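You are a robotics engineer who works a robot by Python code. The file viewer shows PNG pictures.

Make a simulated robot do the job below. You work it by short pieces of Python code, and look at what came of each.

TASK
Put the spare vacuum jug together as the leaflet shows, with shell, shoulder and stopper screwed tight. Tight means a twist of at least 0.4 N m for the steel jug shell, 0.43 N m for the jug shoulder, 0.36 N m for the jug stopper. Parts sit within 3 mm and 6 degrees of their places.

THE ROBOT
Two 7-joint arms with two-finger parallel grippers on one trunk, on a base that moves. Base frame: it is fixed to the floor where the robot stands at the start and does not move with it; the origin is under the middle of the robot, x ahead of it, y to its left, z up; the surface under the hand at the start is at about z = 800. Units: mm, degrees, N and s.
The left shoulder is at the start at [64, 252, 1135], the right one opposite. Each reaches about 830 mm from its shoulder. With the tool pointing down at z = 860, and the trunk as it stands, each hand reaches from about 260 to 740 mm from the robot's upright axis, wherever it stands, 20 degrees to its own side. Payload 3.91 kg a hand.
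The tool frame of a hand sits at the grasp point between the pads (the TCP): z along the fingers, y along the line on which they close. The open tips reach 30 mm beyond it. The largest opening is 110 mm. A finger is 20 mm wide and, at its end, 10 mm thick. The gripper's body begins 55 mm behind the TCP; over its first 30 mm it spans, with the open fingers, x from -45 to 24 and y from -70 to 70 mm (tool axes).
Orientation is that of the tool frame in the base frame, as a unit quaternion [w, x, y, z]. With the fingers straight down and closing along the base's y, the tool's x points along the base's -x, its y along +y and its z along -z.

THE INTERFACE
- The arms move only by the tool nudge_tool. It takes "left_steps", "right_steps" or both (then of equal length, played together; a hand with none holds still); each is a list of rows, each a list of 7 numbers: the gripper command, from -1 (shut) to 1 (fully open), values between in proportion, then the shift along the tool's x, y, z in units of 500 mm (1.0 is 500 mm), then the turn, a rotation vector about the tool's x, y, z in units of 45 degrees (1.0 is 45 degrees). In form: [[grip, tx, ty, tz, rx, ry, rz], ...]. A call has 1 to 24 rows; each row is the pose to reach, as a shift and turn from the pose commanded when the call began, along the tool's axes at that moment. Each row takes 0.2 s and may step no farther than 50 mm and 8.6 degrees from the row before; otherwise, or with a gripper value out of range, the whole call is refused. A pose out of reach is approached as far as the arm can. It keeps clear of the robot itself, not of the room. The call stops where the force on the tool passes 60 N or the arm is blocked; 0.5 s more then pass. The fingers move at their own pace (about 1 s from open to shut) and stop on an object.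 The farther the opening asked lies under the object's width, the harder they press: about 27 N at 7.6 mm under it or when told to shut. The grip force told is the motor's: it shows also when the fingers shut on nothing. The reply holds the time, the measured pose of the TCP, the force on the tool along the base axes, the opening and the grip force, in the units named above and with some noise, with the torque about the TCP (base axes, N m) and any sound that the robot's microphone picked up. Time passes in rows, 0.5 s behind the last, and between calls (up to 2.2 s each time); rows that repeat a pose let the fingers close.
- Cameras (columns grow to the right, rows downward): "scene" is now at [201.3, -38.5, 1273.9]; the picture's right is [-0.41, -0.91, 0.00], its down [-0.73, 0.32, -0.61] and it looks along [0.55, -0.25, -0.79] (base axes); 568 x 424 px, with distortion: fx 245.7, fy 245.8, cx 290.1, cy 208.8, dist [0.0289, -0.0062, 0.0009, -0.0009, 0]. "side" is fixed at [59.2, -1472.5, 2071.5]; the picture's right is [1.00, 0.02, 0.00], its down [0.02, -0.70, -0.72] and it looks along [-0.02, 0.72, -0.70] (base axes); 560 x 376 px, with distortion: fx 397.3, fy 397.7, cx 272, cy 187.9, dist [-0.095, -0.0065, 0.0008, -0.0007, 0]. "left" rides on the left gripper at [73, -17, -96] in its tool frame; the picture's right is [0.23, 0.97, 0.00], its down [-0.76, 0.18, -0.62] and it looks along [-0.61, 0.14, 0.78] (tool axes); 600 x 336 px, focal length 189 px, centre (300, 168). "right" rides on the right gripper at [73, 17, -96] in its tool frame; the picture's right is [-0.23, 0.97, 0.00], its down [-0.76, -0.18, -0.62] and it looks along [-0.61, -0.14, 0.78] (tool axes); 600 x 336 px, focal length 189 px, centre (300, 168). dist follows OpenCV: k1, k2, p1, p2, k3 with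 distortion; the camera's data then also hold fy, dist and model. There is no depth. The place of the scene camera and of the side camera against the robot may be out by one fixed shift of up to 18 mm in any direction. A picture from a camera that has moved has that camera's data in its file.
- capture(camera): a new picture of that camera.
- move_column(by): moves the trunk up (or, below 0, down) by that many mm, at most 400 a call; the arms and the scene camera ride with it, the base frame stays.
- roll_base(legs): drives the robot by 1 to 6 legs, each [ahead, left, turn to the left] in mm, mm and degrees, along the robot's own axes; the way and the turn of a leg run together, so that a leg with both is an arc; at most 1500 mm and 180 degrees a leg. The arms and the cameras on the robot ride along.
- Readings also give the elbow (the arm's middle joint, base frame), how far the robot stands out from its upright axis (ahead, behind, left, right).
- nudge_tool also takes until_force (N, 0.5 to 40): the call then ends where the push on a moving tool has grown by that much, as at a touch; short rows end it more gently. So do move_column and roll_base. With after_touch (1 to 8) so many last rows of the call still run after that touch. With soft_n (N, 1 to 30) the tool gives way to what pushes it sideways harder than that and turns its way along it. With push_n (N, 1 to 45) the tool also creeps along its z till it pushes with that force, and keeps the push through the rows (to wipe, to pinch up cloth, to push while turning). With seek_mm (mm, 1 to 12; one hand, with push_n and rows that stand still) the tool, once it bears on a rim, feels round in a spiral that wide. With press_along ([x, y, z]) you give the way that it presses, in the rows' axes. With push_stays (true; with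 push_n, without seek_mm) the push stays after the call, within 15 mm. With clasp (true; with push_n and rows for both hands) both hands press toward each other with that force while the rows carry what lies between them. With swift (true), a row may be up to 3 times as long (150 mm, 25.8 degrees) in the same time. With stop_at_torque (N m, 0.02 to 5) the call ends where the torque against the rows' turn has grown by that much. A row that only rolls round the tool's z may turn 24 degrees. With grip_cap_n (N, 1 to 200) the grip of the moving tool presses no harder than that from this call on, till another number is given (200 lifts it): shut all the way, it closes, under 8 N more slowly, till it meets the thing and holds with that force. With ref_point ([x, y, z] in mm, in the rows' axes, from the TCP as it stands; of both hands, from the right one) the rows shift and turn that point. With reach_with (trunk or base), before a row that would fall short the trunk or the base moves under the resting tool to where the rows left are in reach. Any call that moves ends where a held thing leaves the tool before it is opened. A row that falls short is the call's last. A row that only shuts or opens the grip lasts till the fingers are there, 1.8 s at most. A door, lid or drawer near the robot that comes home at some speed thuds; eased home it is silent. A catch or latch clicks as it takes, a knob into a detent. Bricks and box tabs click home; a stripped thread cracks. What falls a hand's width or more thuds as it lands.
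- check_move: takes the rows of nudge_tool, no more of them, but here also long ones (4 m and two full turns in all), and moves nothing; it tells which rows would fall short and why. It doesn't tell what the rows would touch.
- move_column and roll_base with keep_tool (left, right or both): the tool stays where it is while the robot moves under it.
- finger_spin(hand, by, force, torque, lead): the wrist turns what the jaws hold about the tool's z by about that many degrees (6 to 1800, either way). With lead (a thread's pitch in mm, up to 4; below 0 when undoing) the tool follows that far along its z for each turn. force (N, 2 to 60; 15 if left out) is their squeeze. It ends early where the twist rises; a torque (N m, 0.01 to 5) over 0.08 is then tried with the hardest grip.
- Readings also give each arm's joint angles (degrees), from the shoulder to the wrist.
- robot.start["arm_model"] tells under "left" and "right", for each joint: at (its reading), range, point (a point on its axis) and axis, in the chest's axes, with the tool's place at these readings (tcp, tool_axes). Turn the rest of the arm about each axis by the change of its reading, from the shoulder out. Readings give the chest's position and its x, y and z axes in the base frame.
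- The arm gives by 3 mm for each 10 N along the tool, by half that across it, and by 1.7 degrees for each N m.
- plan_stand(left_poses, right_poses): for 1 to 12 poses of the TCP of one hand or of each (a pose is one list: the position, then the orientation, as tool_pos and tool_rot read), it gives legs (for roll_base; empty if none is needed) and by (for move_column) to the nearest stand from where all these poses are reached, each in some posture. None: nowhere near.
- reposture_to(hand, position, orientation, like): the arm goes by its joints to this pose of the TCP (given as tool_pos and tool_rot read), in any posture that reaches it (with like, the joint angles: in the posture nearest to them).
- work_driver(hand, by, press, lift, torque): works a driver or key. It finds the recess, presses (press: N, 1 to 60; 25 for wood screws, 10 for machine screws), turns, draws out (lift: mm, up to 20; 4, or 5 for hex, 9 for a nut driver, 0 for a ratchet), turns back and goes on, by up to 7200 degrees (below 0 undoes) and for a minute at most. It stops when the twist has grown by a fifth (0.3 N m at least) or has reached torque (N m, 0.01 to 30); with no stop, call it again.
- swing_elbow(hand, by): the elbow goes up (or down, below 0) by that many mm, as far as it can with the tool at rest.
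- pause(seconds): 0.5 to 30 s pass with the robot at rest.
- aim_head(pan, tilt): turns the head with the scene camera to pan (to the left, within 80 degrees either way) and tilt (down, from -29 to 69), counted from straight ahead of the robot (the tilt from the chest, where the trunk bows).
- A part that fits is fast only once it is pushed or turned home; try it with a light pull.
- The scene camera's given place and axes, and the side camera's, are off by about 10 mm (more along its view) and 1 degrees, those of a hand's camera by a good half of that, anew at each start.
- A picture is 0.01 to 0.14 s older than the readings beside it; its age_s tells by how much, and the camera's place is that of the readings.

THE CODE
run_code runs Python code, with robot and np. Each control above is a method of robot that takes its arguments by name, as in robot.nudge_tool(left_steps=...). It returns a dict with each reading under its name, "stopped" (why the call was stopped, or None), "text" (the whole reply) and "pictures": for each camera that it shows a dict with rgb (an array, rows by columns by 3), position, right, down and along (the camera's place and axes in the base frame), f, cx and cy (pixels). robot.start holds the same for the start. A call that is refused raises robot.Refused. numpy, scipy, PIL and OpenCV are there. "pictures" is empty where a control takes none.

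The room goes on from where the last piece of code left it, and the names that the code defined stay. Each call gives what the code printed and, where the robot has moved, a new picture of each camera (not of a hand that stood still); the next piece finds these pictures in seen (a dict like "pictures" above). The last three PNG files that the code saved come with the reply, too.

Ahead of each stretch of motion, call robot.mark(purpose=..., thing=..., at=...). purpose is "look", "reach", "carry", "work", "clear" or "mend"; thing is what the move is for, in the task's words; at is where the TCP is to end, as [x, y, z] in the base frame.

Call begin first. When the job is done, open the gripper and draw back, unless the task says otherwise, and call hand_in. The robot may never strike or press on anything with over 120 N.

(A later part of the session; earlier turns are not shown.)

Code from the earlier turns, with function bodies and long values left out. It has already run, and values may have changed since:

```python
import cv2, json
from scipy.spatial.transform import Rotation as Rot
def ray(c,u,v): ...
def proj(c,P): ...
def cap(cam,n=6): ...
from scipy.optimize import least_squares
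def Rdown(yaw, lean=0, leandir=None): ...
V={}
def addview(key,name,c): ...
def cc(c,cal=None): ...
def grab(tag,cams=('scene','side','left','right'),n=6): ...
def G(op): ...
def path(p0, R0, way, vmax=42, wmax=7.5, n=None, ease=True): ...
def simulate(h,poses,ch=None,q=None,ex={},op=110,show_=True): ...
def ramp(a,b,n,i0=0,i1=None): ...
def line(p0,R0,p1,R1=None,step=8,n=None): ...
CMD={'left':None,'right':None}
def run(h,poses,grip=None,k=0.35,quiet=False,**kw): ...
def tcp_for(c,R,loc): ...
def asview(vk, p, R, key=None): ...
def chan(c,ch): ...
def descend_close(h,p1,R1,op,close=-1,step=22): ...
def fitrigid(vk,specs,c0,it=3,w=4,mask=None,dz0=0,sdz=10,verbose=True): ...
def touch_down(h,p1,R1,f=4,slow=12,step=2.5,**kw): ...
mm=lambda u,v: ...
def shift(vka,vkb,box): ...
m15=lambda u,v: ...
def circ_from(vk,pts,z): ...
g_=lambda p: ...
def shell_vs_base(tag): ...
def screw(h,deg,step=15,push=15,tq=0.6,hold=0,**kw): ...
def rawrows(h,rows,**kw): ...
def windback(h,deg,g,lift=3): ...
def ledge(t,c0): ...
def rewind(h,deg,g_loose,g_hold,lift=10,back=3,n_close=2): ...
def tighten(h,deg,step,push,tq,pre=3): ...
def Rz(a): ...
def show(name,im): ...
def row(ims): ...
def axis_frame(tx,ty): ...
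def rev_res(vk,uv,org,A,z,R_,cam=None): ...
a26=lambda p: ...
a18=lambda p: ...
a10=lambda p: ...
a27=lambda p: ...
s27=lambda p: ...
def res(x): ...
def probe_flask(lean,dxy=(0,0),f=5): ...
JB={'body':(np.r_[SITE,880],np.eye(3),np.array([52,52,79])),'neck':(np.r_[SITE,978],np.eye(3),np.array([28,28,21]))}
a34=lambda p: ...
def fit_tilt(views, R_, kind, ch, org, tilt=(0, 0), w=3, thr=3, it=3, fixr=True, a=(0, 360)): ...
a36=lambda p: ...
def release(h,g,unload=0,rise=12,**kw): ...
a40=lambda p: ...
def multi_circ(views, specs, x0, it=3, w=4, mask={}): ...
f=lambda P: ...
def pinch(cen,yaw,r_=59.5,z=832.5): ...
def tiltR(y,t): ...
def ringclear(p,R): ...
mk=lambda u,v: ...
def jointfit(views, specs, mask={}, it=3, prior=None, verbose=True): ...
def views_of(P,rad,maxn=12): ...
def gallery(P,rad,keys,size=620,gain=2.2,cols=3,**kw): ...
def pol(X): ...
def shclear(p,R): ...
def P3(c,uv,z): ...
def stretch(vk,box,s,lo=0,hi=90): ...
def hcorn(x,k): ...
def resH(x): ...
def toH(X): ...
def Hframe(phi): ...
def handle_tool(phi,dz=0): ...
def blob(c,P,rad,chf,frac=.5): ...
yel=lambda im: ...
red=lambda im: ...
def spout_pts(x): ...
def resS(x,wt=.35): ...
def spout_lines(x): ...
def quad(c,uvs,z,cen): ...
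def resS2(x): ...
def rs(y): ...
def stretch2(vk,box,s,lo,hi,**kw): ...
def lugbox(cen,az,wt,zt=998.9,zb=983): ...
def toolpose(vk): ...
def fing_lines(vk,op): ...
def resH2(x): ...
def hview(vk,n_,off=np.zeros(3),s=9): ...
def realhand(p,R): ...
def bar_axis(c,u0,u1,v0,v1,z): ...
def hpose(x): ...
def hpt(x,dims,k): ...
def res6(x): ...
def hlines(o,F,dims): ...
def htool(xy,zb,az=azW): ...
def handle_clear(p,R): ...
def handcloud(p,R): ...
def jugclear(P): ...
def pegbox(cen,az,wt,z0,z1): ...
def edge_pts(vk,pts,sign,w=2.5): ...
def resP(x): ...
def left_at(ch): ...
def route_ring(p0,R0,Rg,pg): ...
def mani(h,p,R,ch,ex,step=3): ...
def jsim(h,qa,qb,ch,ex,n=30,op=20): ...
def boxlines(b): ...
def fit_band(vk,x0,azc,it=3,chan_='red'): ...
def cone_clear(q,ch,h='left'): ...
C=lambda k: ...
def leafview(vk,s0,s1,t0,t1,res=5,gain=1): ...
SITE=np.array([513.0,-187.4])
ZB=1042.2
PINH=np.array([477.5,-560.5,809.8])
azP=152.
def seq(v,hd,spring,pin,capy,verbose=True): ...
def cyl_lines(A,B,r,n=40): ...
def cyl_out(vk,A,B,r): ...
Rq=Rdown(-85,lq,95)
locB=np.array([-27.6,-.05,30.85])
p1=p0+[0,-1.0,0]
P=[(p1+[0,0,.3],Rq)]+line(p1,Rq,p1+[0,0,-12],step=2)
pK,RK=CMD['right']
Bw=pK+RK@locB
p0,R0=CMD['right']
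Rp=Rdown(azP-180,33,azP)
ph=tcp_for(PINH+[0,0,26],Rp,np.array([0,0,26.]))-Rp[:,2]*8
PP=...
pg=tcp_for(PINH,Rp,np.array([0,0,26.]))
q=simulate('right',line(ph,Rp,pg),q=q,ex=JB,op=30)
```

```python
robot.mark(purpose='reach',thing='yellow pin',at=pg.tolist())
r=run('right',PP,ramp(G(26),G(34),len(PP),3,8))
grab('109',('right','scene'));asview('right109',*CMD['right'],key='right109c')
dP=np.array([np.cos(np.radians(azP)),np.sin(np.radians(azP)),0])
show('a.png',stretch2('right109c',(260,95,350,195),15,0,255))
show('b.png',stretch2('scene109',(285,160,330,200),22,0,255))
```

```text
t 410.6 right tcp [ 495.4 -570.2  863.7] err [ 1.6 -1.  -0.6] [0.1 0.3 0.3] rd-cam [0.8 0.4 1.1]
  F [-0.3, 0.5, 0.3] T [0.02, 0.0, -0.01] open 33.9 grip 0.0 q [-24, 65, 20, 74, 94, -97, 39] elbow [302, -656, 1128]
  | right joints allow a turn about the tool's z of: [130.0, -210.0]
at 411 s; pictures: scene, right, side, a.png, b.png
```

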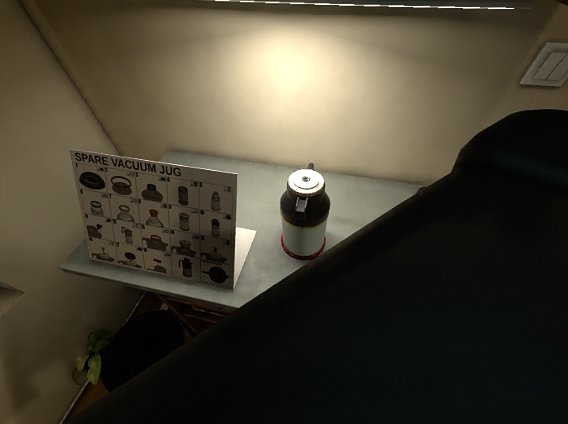

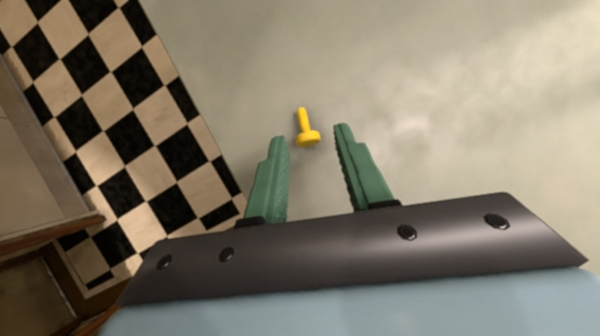

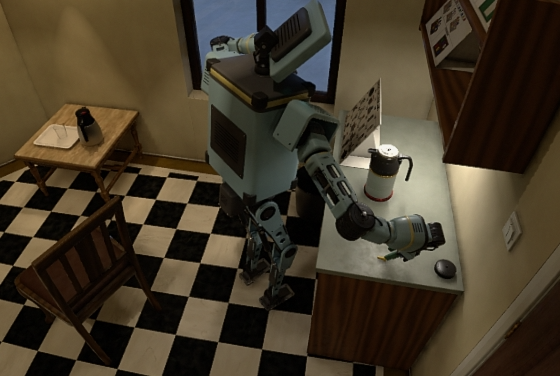

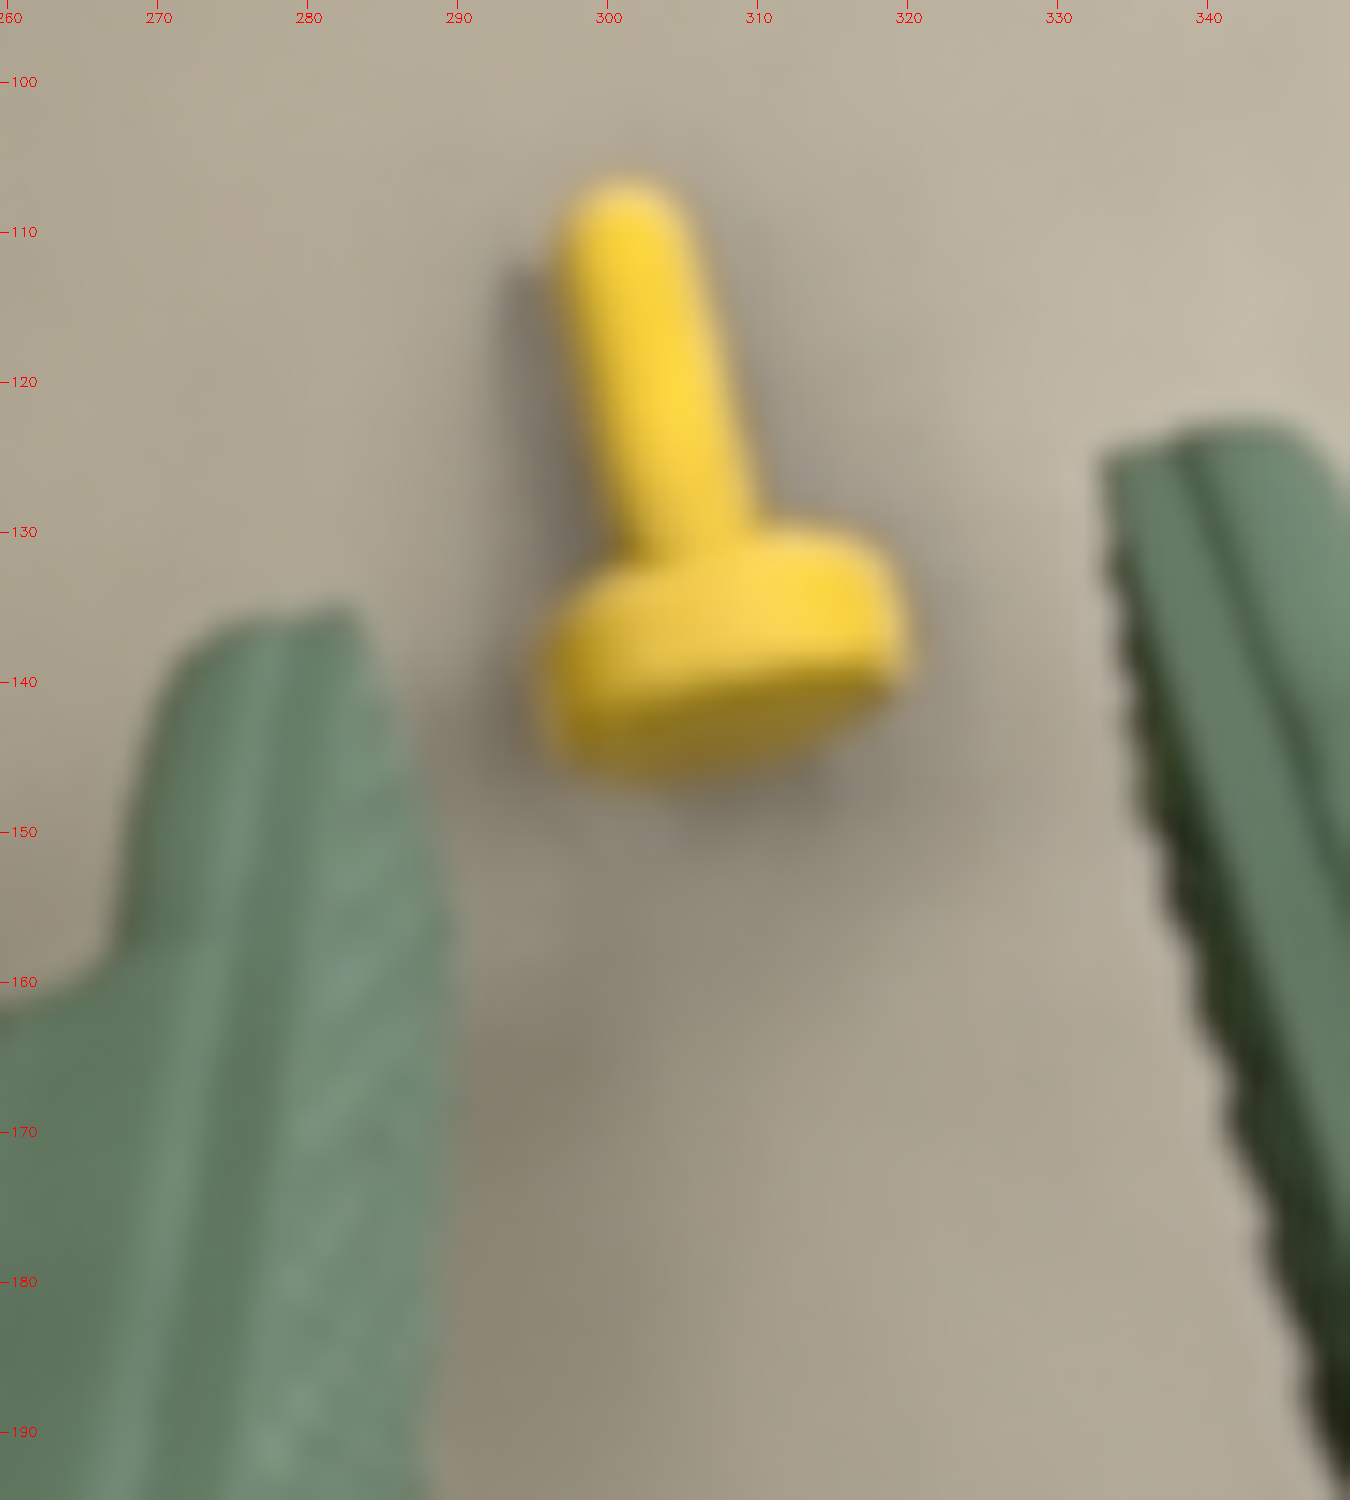

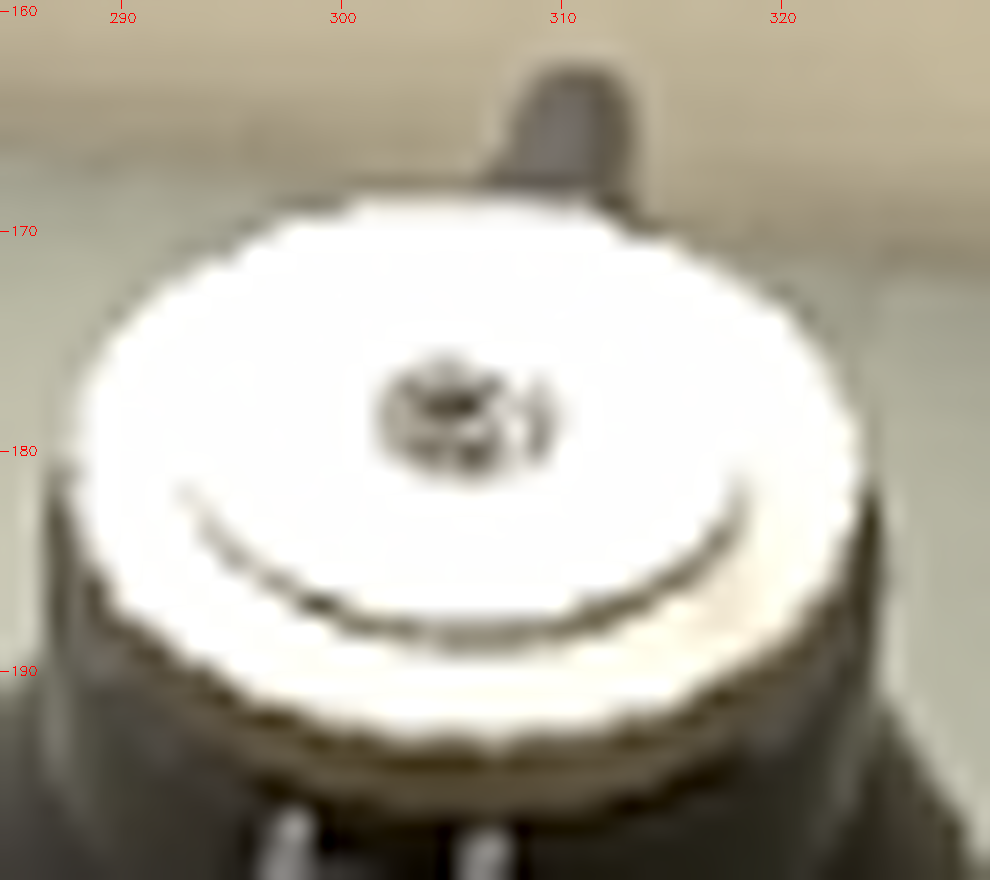

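```python
from scipy.spatial import ConvexHull
def contour_of(vk,box,fn,level=None,s=8):
    c=cc(V[vk]);im=c['rgb'][box[1]:box[3],box[0]:box[2]].astype(np.float32);f=fn(im);f=cv2.resize(f,None,fx=s,fy=s,interpolation=cv2.INTER_CUBIC)
    if level is None: level=(np.percentile(f,97)+np.median(f))/2
    cs,_=cv2.findContours((f>level).astype(np.uint8),cv2.RETR_EXTERNAL,cv2.CHAIN_APPROX_NONE);k=max(cs,key=len)[:,0,:]
    return ((k+.5)/s-.5+box[:2])[::6]
yel=lambda im:((im[...,0]+im[...,1])/2-im[...,2])/(im.sum(-1)/3+60)
def hull_sd(c,pts3,uv):
    h=ConvexHull(proj(c,pts3));return (uv@h.equations[:,:2].T+h.equations[:,2]).max(1)
def pin_parts(Hc,d,Rh,Hh,Rs,Ls):
    # Hc: centre of the head, d: unit vector to the tip
    return np.vstack(cyl_lines(Hc-d*Hh/2,Hc+d*Hh/2,Rh)),np.vstack(cyl_lines(Hc,Hc+d*(Hh/2+Ls),Rs))
def pin_on_table(x):
    cx,cy,az,Rh,Hh,Rs,Ls=x;t=np.arctan((Rh-Rs)/Ls);d=np.array([np.cos(np.radians(az))*np.cos(t),np.sin(np.radians(az))*np.cos(t),-np.sin(t)])
    return np.array([cx,cy,800+Rh*np.cos(t)+Hh/2*np.sin(t)]),d,Rh,Hh,Rs,Ls
k109=contour_of('right109c',(285,98,330,155),yel)
def rs_(x):
    h,s=pin_parts(*pin_on_table(x));c=C('right109c');return np.minimum(hull_sd(c,h,k109),hull_sd(c,s,k109))
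s=least_squares(rs_,[477.5,-560.5,152,10,6,4,26],loss='soft_l1',f_scale=.3);xp=s.x;print(xp.round(2),np.std(s.fun).round(2))
Hc,dP,Rh,Hh,Rs,Ls=pin_on_table(xp);print(Hc.round(1),dP.round(3),np.degrees(np.arcsin(-dP[2])).round(1))
ln=lambda vk:cyl_out(vk,Hc-dP*Hh/2,Hc+dP*Hh/2,Rh)+cyl_out(vk,Hc+dP*Hh/2,Hc+dP*(Hh/2+Ls),Rs)
show('a.png',row([stretch2('right109c',(285,98,330,155),18,0,255,lines=ln('right109c')),stretch2('right53c',(125,112,160,148),24,0,255,lines=ln('right53c'))]))
```

```text
[ 474.23 -562.56  156.38   10.18    5.83    4.09   24.43] 0.28
[ 474.2 -562.6  810.6] [-0.889  0.389 -0.242] 14.0
at 411 s; pictures: a.png
```

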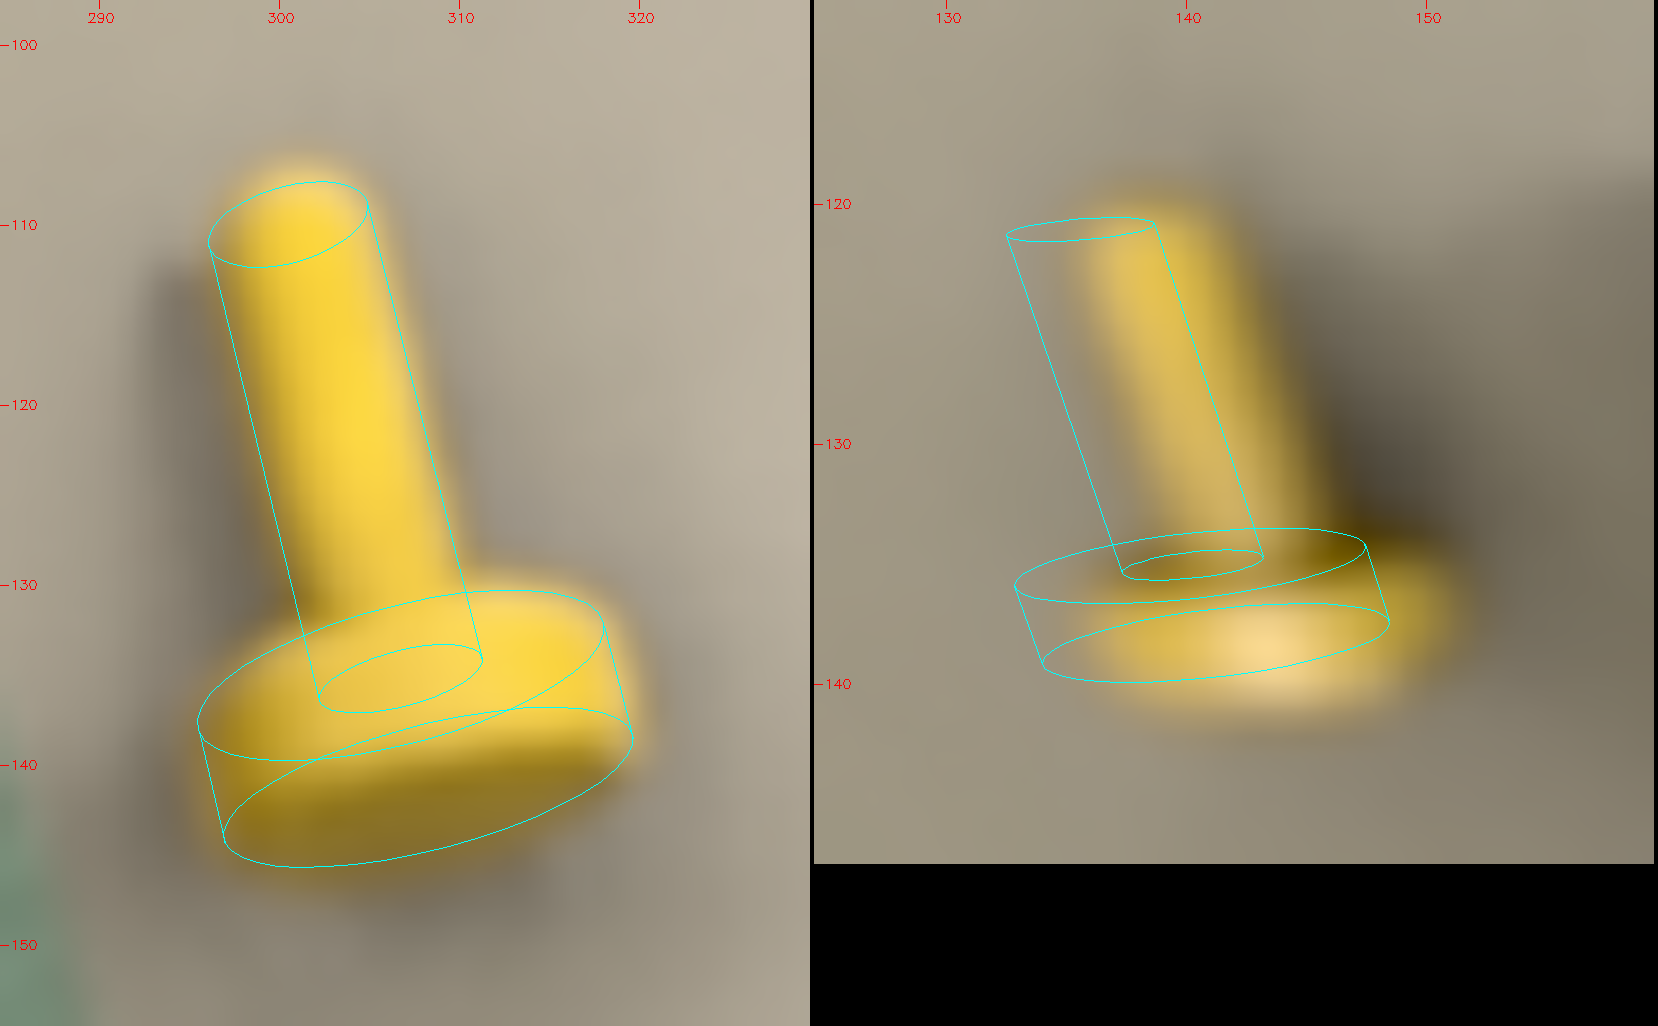

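```python
azP=156.2;PINH=np.array([474.3,-562.6,810.8]);Rp=Rdown(azP-180,31,azP)
pg=tcp_for(PINH,Rp,np.array([1,0,26.]));print(pg.round(1),(pg+Rp@np.array([-10,0,30.])).round(1))
r=descend_close('right',pg,Rp,G(32),close=-1,step=13)
grab('110',('right',));asview('right110',*CMD['right'],key='right110c')
show('a.png',stretch2('right110c',(270,100,345,175),18,0,255,lines=ln('right110c')))
```

```text
[ 487.3 -568.3  832.6] [ 481.  -565.6  801.7]
t 412.3 right tcp [ 488.5 -569.2  832.8] err [ 1.2 -0.8  0.3] [-0.3 -0.3  0.1] rd-cam [0.7 1.5 1. ]
  F [-0.5, -0.6, -0.2] T [-0.02, 0.03, -0.01] open 20.1 grip 27.2 q [-22, 64, 16, 75, 90, -93, 36] elbow [295, -650, 1119]
  | right joints allow a turn about the tool's z of: [130.0, -200.0]
at 412 s; pictures: scene, right, side, a.png
```

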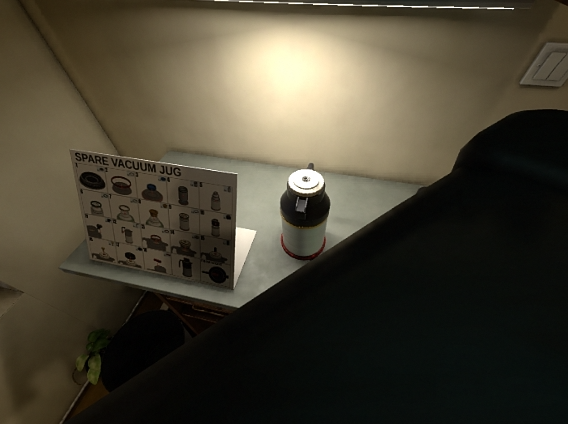

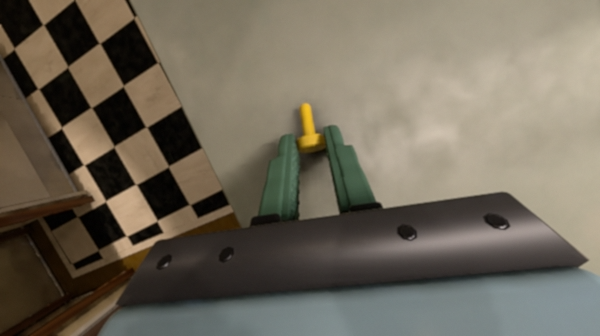

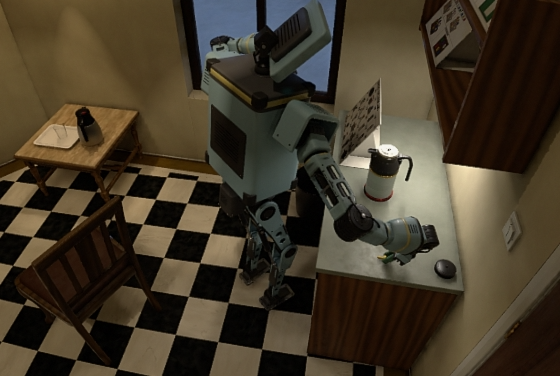

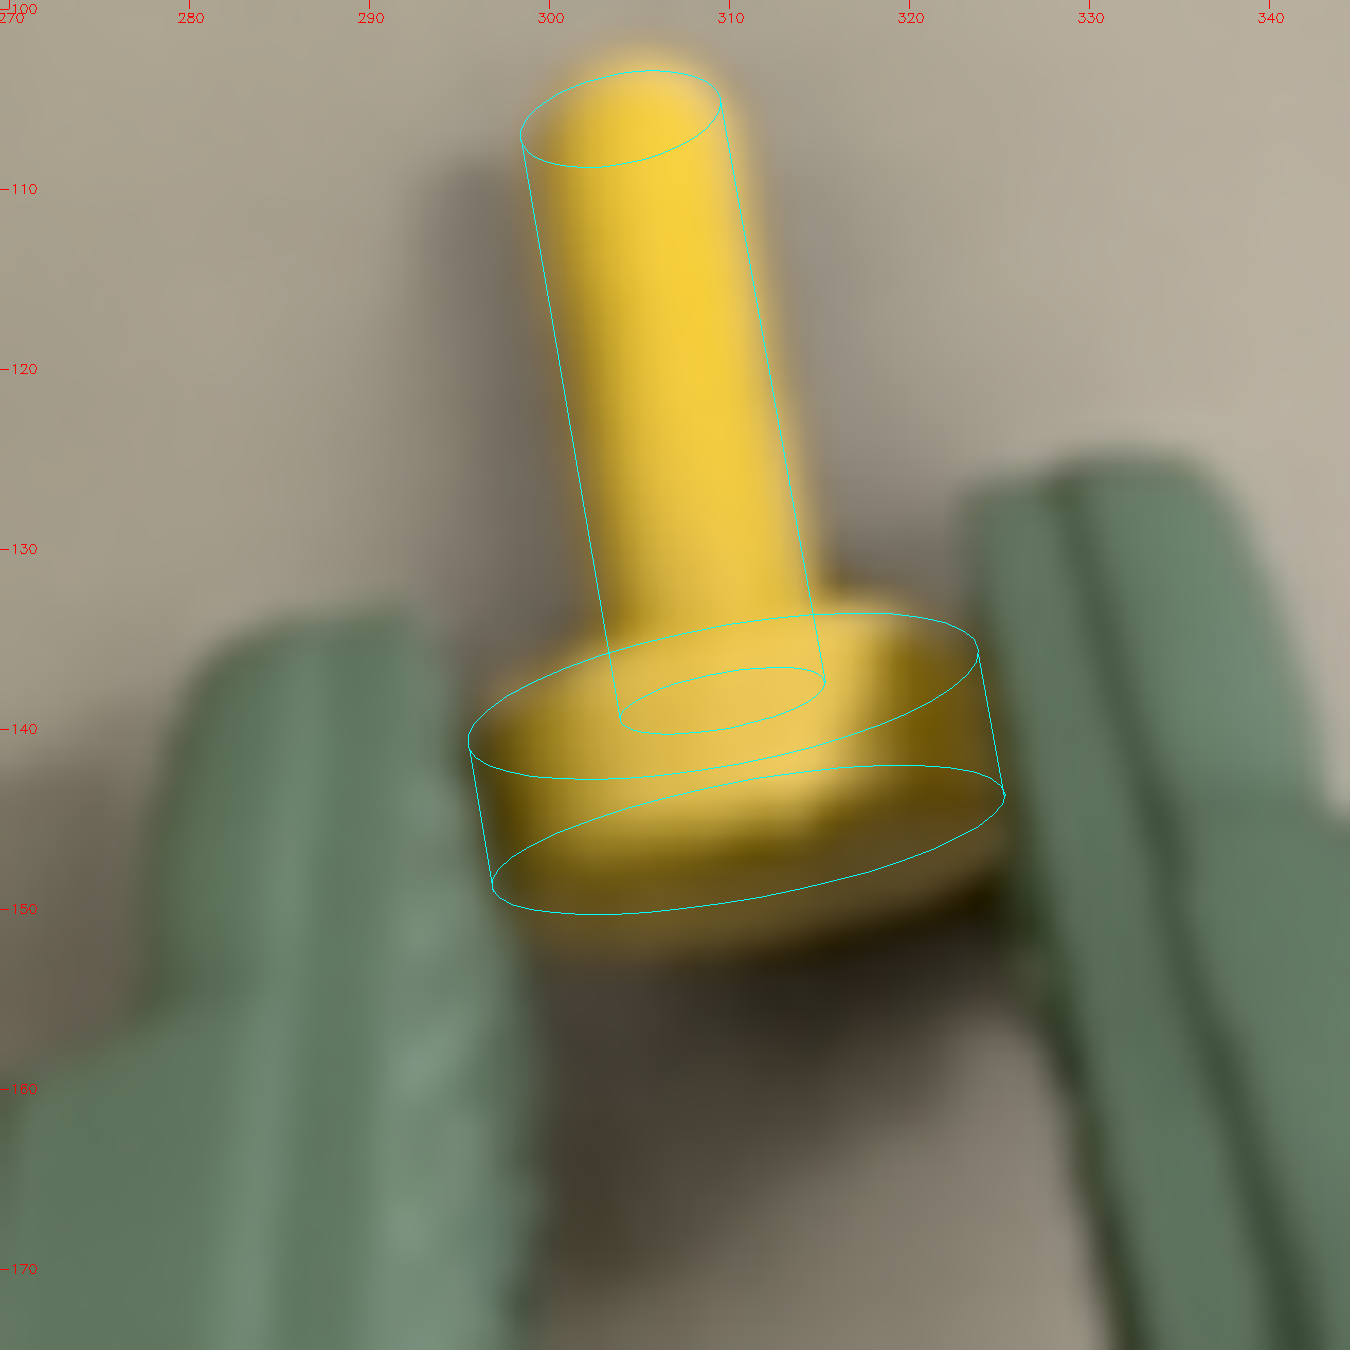

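```python
yel2=lambda im:((im[...,0]+im[...,1])/2-im[...,2])/(im.sum(-1)/3+25)
k110=contour_of('right110c',(292,98,328,156),yel2,level=.48)
k110=k110[~((k110[:,1]>134)&((k110[:,0]<298.5)|(k110[:,0]>322)))]
def rs_(x):
    h,s=pin_parts(*pin_on_table([x[0],x[1],x[2],10.2,x[3],x[4],x[5]]));c=C('right110c');return np.minimum(hull_sd(c,h,k110),hull_sd(c,s,k110))
s=least_squares(rs_,[474.3,-562.6,156,7,4.2,24.5],loss='soft_l1',f_scale=.3);print(s.x.round(2),np.std(s.fun).round(2))
Hc,dP,Rh,Hh,Rs,Ls=pin_on_table([*s.x[:3],10.2,*s.x[3:]]);pK,RK=CMD['right']
locH=RK.T@(Hc-pK);axP=RK.T@dP;locT=locH+axP*(Hh/2+Ls);print(locH.round(2),axP.round(3),locT.round(2))
show('a.png',stretch2('right110c',(280,95,340,160),16,0,255,lines=ln('right110c')))
aq=82;lq=np.degrees(np.arctan2(axP[0],axP[2]));Rq2=Rdown(aq,lq,aq);print(lq,(Rq2@axP).round(3))
v=Rq2@axP;Rq2=Rot.from_rotvec(np.cross(v,[0,0,-1.])).as_matrix()@Rq2
pj=tcp_for(np.r_[SITE+[.2,.3],ZB+14],Rq2,locT)
PQ=path(pK,RK,[(pK+[0,2,30],RK),(np.array([500,-420,1000.]),Rdown(28,36,110)),(pj+[-2,-55,8],Rdown(aq-8,lq-1,aq+3)),(pj,Rq2)],vmax=40,wmax=8)
q=simulate('right',PQ,ex=JB,op=20);print([(p+R@locT).round().astype(int).tolist() for p,R in PQ])
```

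```text
[ 474.7  -562.93  155.36    7.89    4.32   23.93] 0.43
[ 1.11  0.   26.09] [0.711 0.015 0.703] [20.94  0.42 45.68]
45.35696643853761 [-0.015  0.002 -1.   ]
rows 19 end q [ 17.  85.  -9. 127.  91. -48. -10.] elbow [ 381. -627. 1225.] {'leaflet': (137, 18), 'cabinet': (50, 14), 'wall': (133, 0), 'counter': (25, 0), 'body': (105, 18), 'neck': (32, 18), 'handle': (59, 18), 'spout': (48, 18)}
[[450, -550, 827], [451, -545, 853], [453, -535, 872], [455, -520, 889], [458, -502, 903], [461, -481, 916], [464, -459, 928], [467, -436, 941], [471, -414, 954], [474, -394, 969], [478, -375, 986], [483, -356, 1005], [488, -335, 1024], [493, -313, 1041], [497, -288, 1054], [502, -261, 1063], [508, -229, 1063], [512, -200, 1059], [513, -187, 1056]]
at 412 s; pictures: a.png
```

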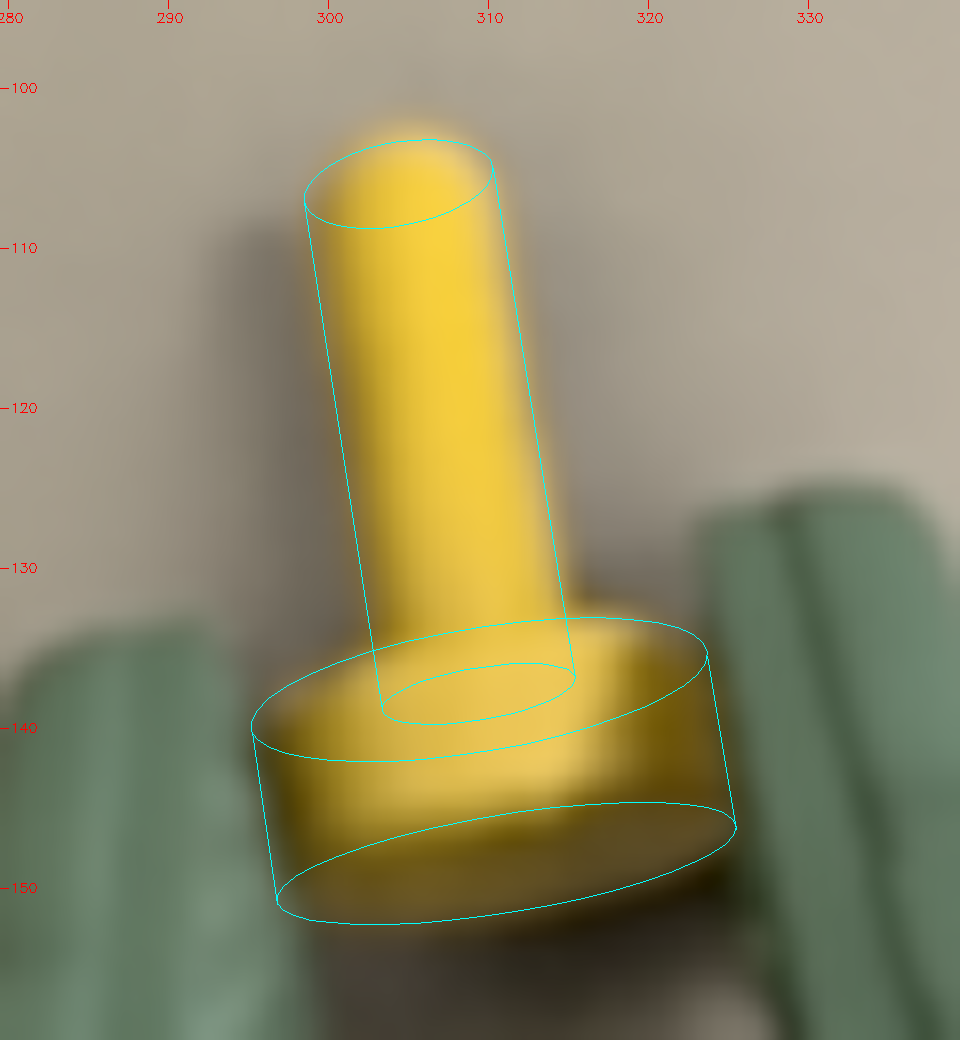

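```python
robot.mark(purpose='carry',thing='yellow pin',at=(pj-[0,0,31]).tolist())
r=run('right',PQ)
grab('111',('right',));addview('scene111','scene',cap('scene',16));asview('right111',*CMD['right'],key='right111c')
pK,RK=CMD['right'];Hc=pK+RK@locH;dP=RK@axP;Tw=pK+RK@locT;print(Tw.round(2))
print(shift('right110','right111',(292,98,328,156)))
show('a.png',stretch2('right111c',(235,55,375,165),12,0,255,lines=ln('right111c'),circs=[(*SITE,ZB,8.6),(*SITE,1037.5,39.7)]))
show('b.png',row([stretch2('scene111',(288,152,328,200),20,0,255),stretch2('scene111',(288,152,328,200),20,0,255,lines=ln('scene111'),circs=[(*SITE,ZB,8.6),(*SITE,1037.5,39.7)])]))
```

```text
t 416.7 right tcp [ 509.7 -203.5 1104.3] err [-0.8  1.2  1.1] [-0.2 -0.1 -0.1] rd-cam [-1.4 -0.1  0. ]
  F [0.1, -0.2, 0.3] T [0.0, -0.01, 0.0] open 20.1 grip 27.2 q [16, 81, -6, 127, 90, -51, -9] elbow [378, -624, 1210]
  | right joints allow a turn about the tool's z of: [180.0, -160.0]
[ 512.96 -186.73 1056.56]
[ 10.43 -13.31]
at 417 s; pictures: scene, right, side, a.png, b.png
```

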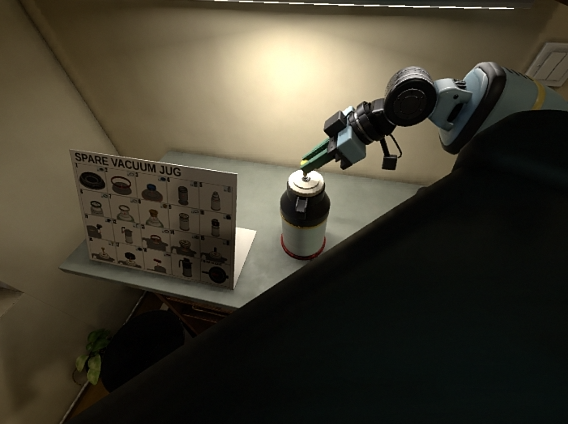

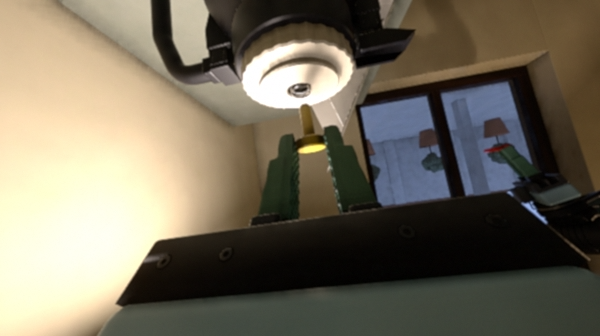

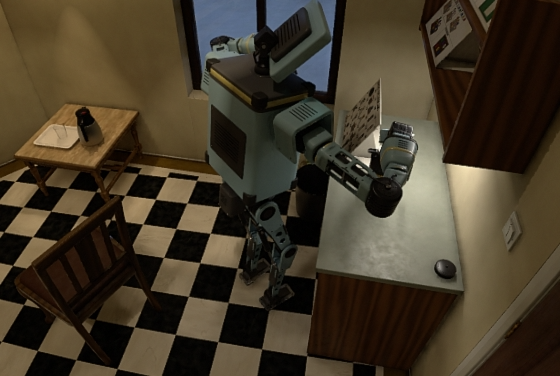

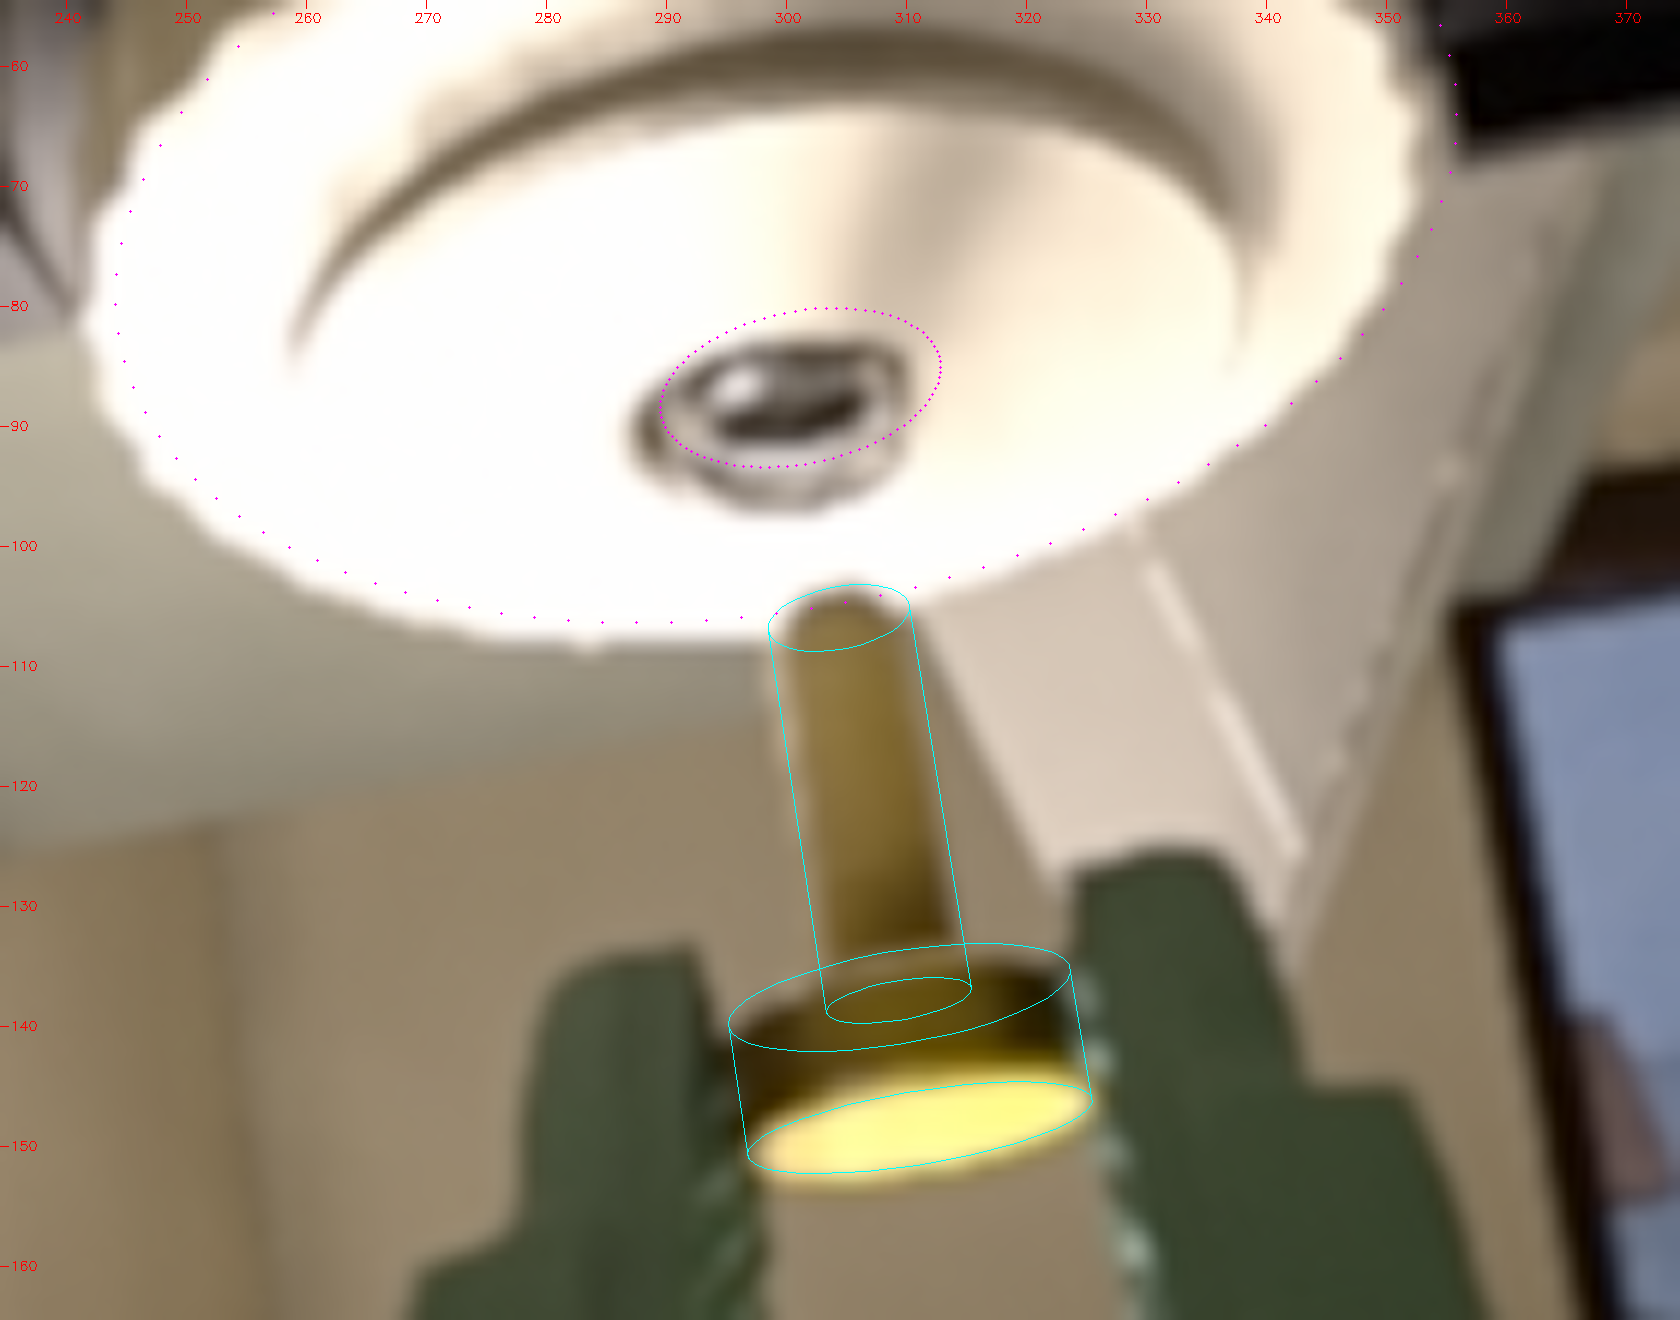

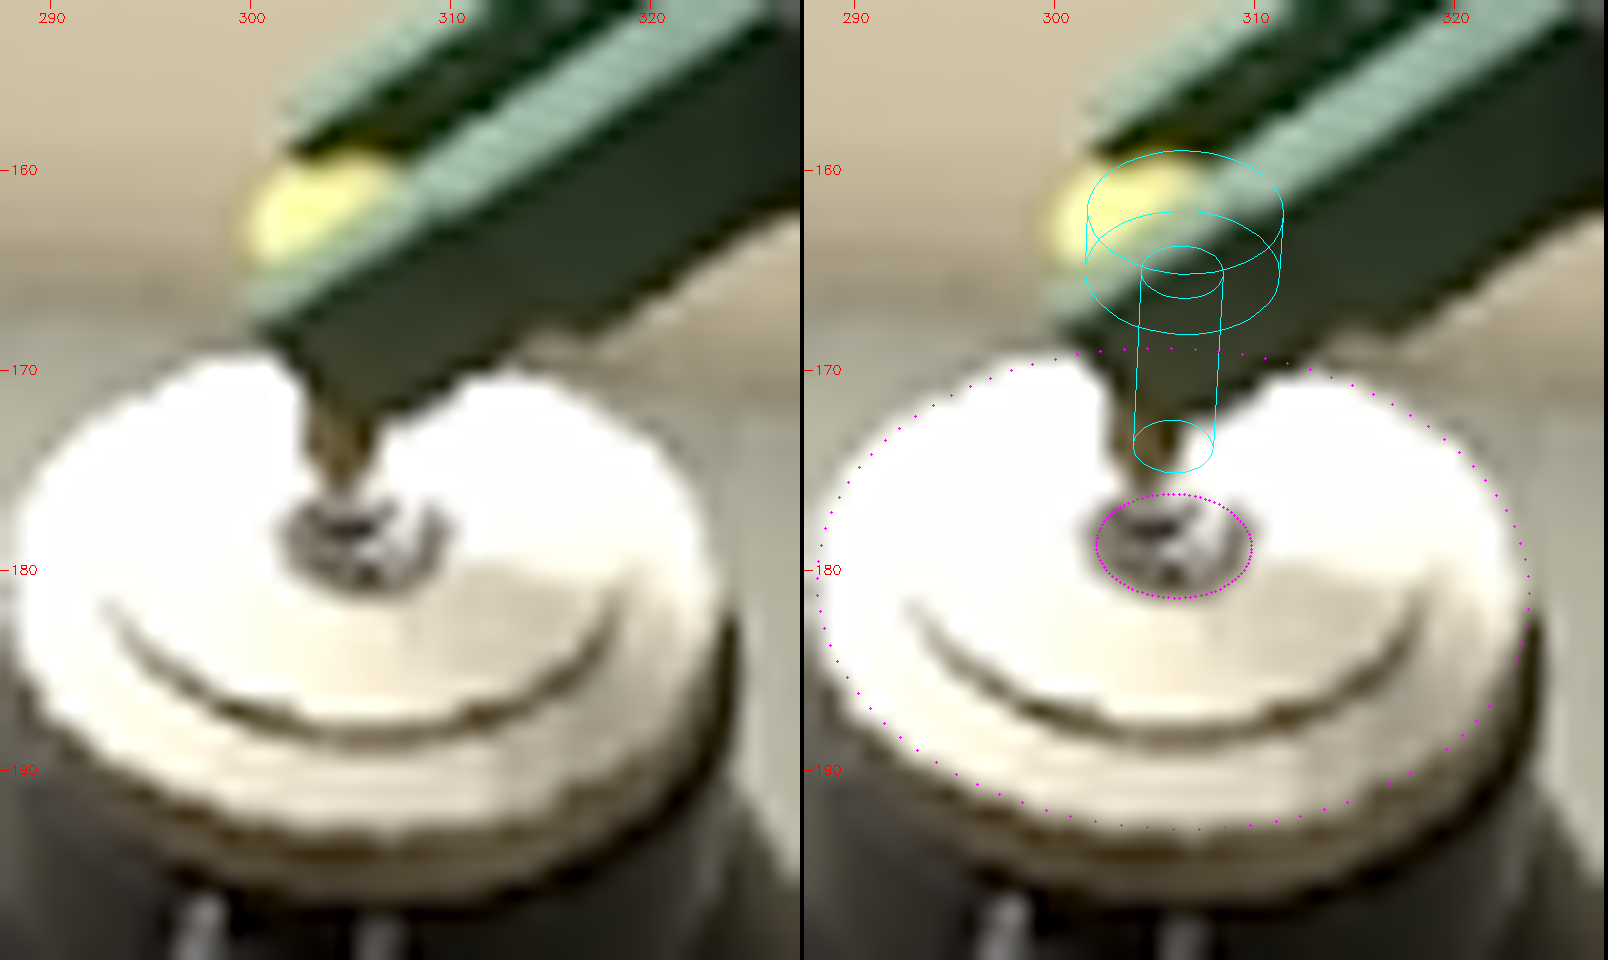

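```python
o=V['right111c']['position'];a=np.degrees(np.arctan2(*(o[:2]-SITE)[::-1]));print(a)
sp=[[1037.5,39.7,'-','B',(a+60,a+165),3],[1037.5,39.7,'-','B',(a+200,a+300),3],[1037.5,39.7,'-','B',(a-50,a+20),3],[ZB,29.0,'-','B',(a-50,a+50),3]]
x=fitrigid('right111c',sp,SITE+[1.5,-1.5],dz0=1,w=4)
print('hand camera: hole - tip',(x[:2]-Tw[:2]).round(2),'tip over boss',(Tw[2]-ZB-x[2]).round(1))
cs=C('scene111');oa=np.degrees(np.arctan2(*(cs['position'][:2]-SITE)[::-1]))
xs=fitrigid('scene111',[[1037.5,39.7,'-','B',(oa-140,oa+130),3],[ZB,29.2,'valley','g',(oa-60,oa+60),1]],SITE,sdz=.01,w=2)
g=chan(V['scene111'],'B')
for y in (172,173,174,175,176): print(y,g[y,299:311].round().astype(int).tolist())
wv=[]
for y in (173,174):
    w_=np.clip(250-g[y,301:309],0,None);u=(w_*np.arange(301,309)).sum()/w_.sum();X=ray(cs,u,y);t=(xs[0]-cs['position'][0])/X[0];wv.append(cs['position']+t*X)
print('scene: shaft',np.round(wv,2),'hole',xs[:2].round(2))
show('a.png',stretch2('right111c',(235,35,365,125),13,0,255,circs=[(*x[:2],ZB+x[2],8.6),(*x[:2],1037.5+x[2],39.7),(*x[:2],ZB+x[2],29),(*x[:2],ZB+x[2]+2.5,7.3)],lines=[np.array([Tw,Tw-[0,0,12]])]))
```

```text
-105.39983709162838
right111c centre [ 515.65 -185.32] dz 0.22 n [60, 60, 53, 45] mean res [-0.05, 0.07, -0.05, 0.23] rms 0.52
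hand camera: hole - tip [2.69 1.41] tip over boss 14.1
scene111 centre [ 512.08 -186.58] dz 0.0 n [60, 60] mean res [-0.08, 0.11] rms 0.21
172 [254, 254, 254, 255, 81, 24, 18, 18, 21, 36, 115, 206]
173 [255, 255, 254, 255, 70, 41, 21, 14, 144, 189, 255, 255]
174 [255, 254, 253, 254, 66, 38, 29, 38, 237, 255, 255, 255]
175 [255, 254, 253, 255, 170, 46, 35, 116, 241, 253, 253, 254]
176 [254, 254, 254, 255, 212, 86, 79, 196, 224, 254, 254, 255]
scene: shaft [[ 512.08 -184.64 1059.6 ]
 [ 512.08 -183.74 1056.75]] hole [ 512.08 -186.58]
at 417 s; pictures: a.png
```

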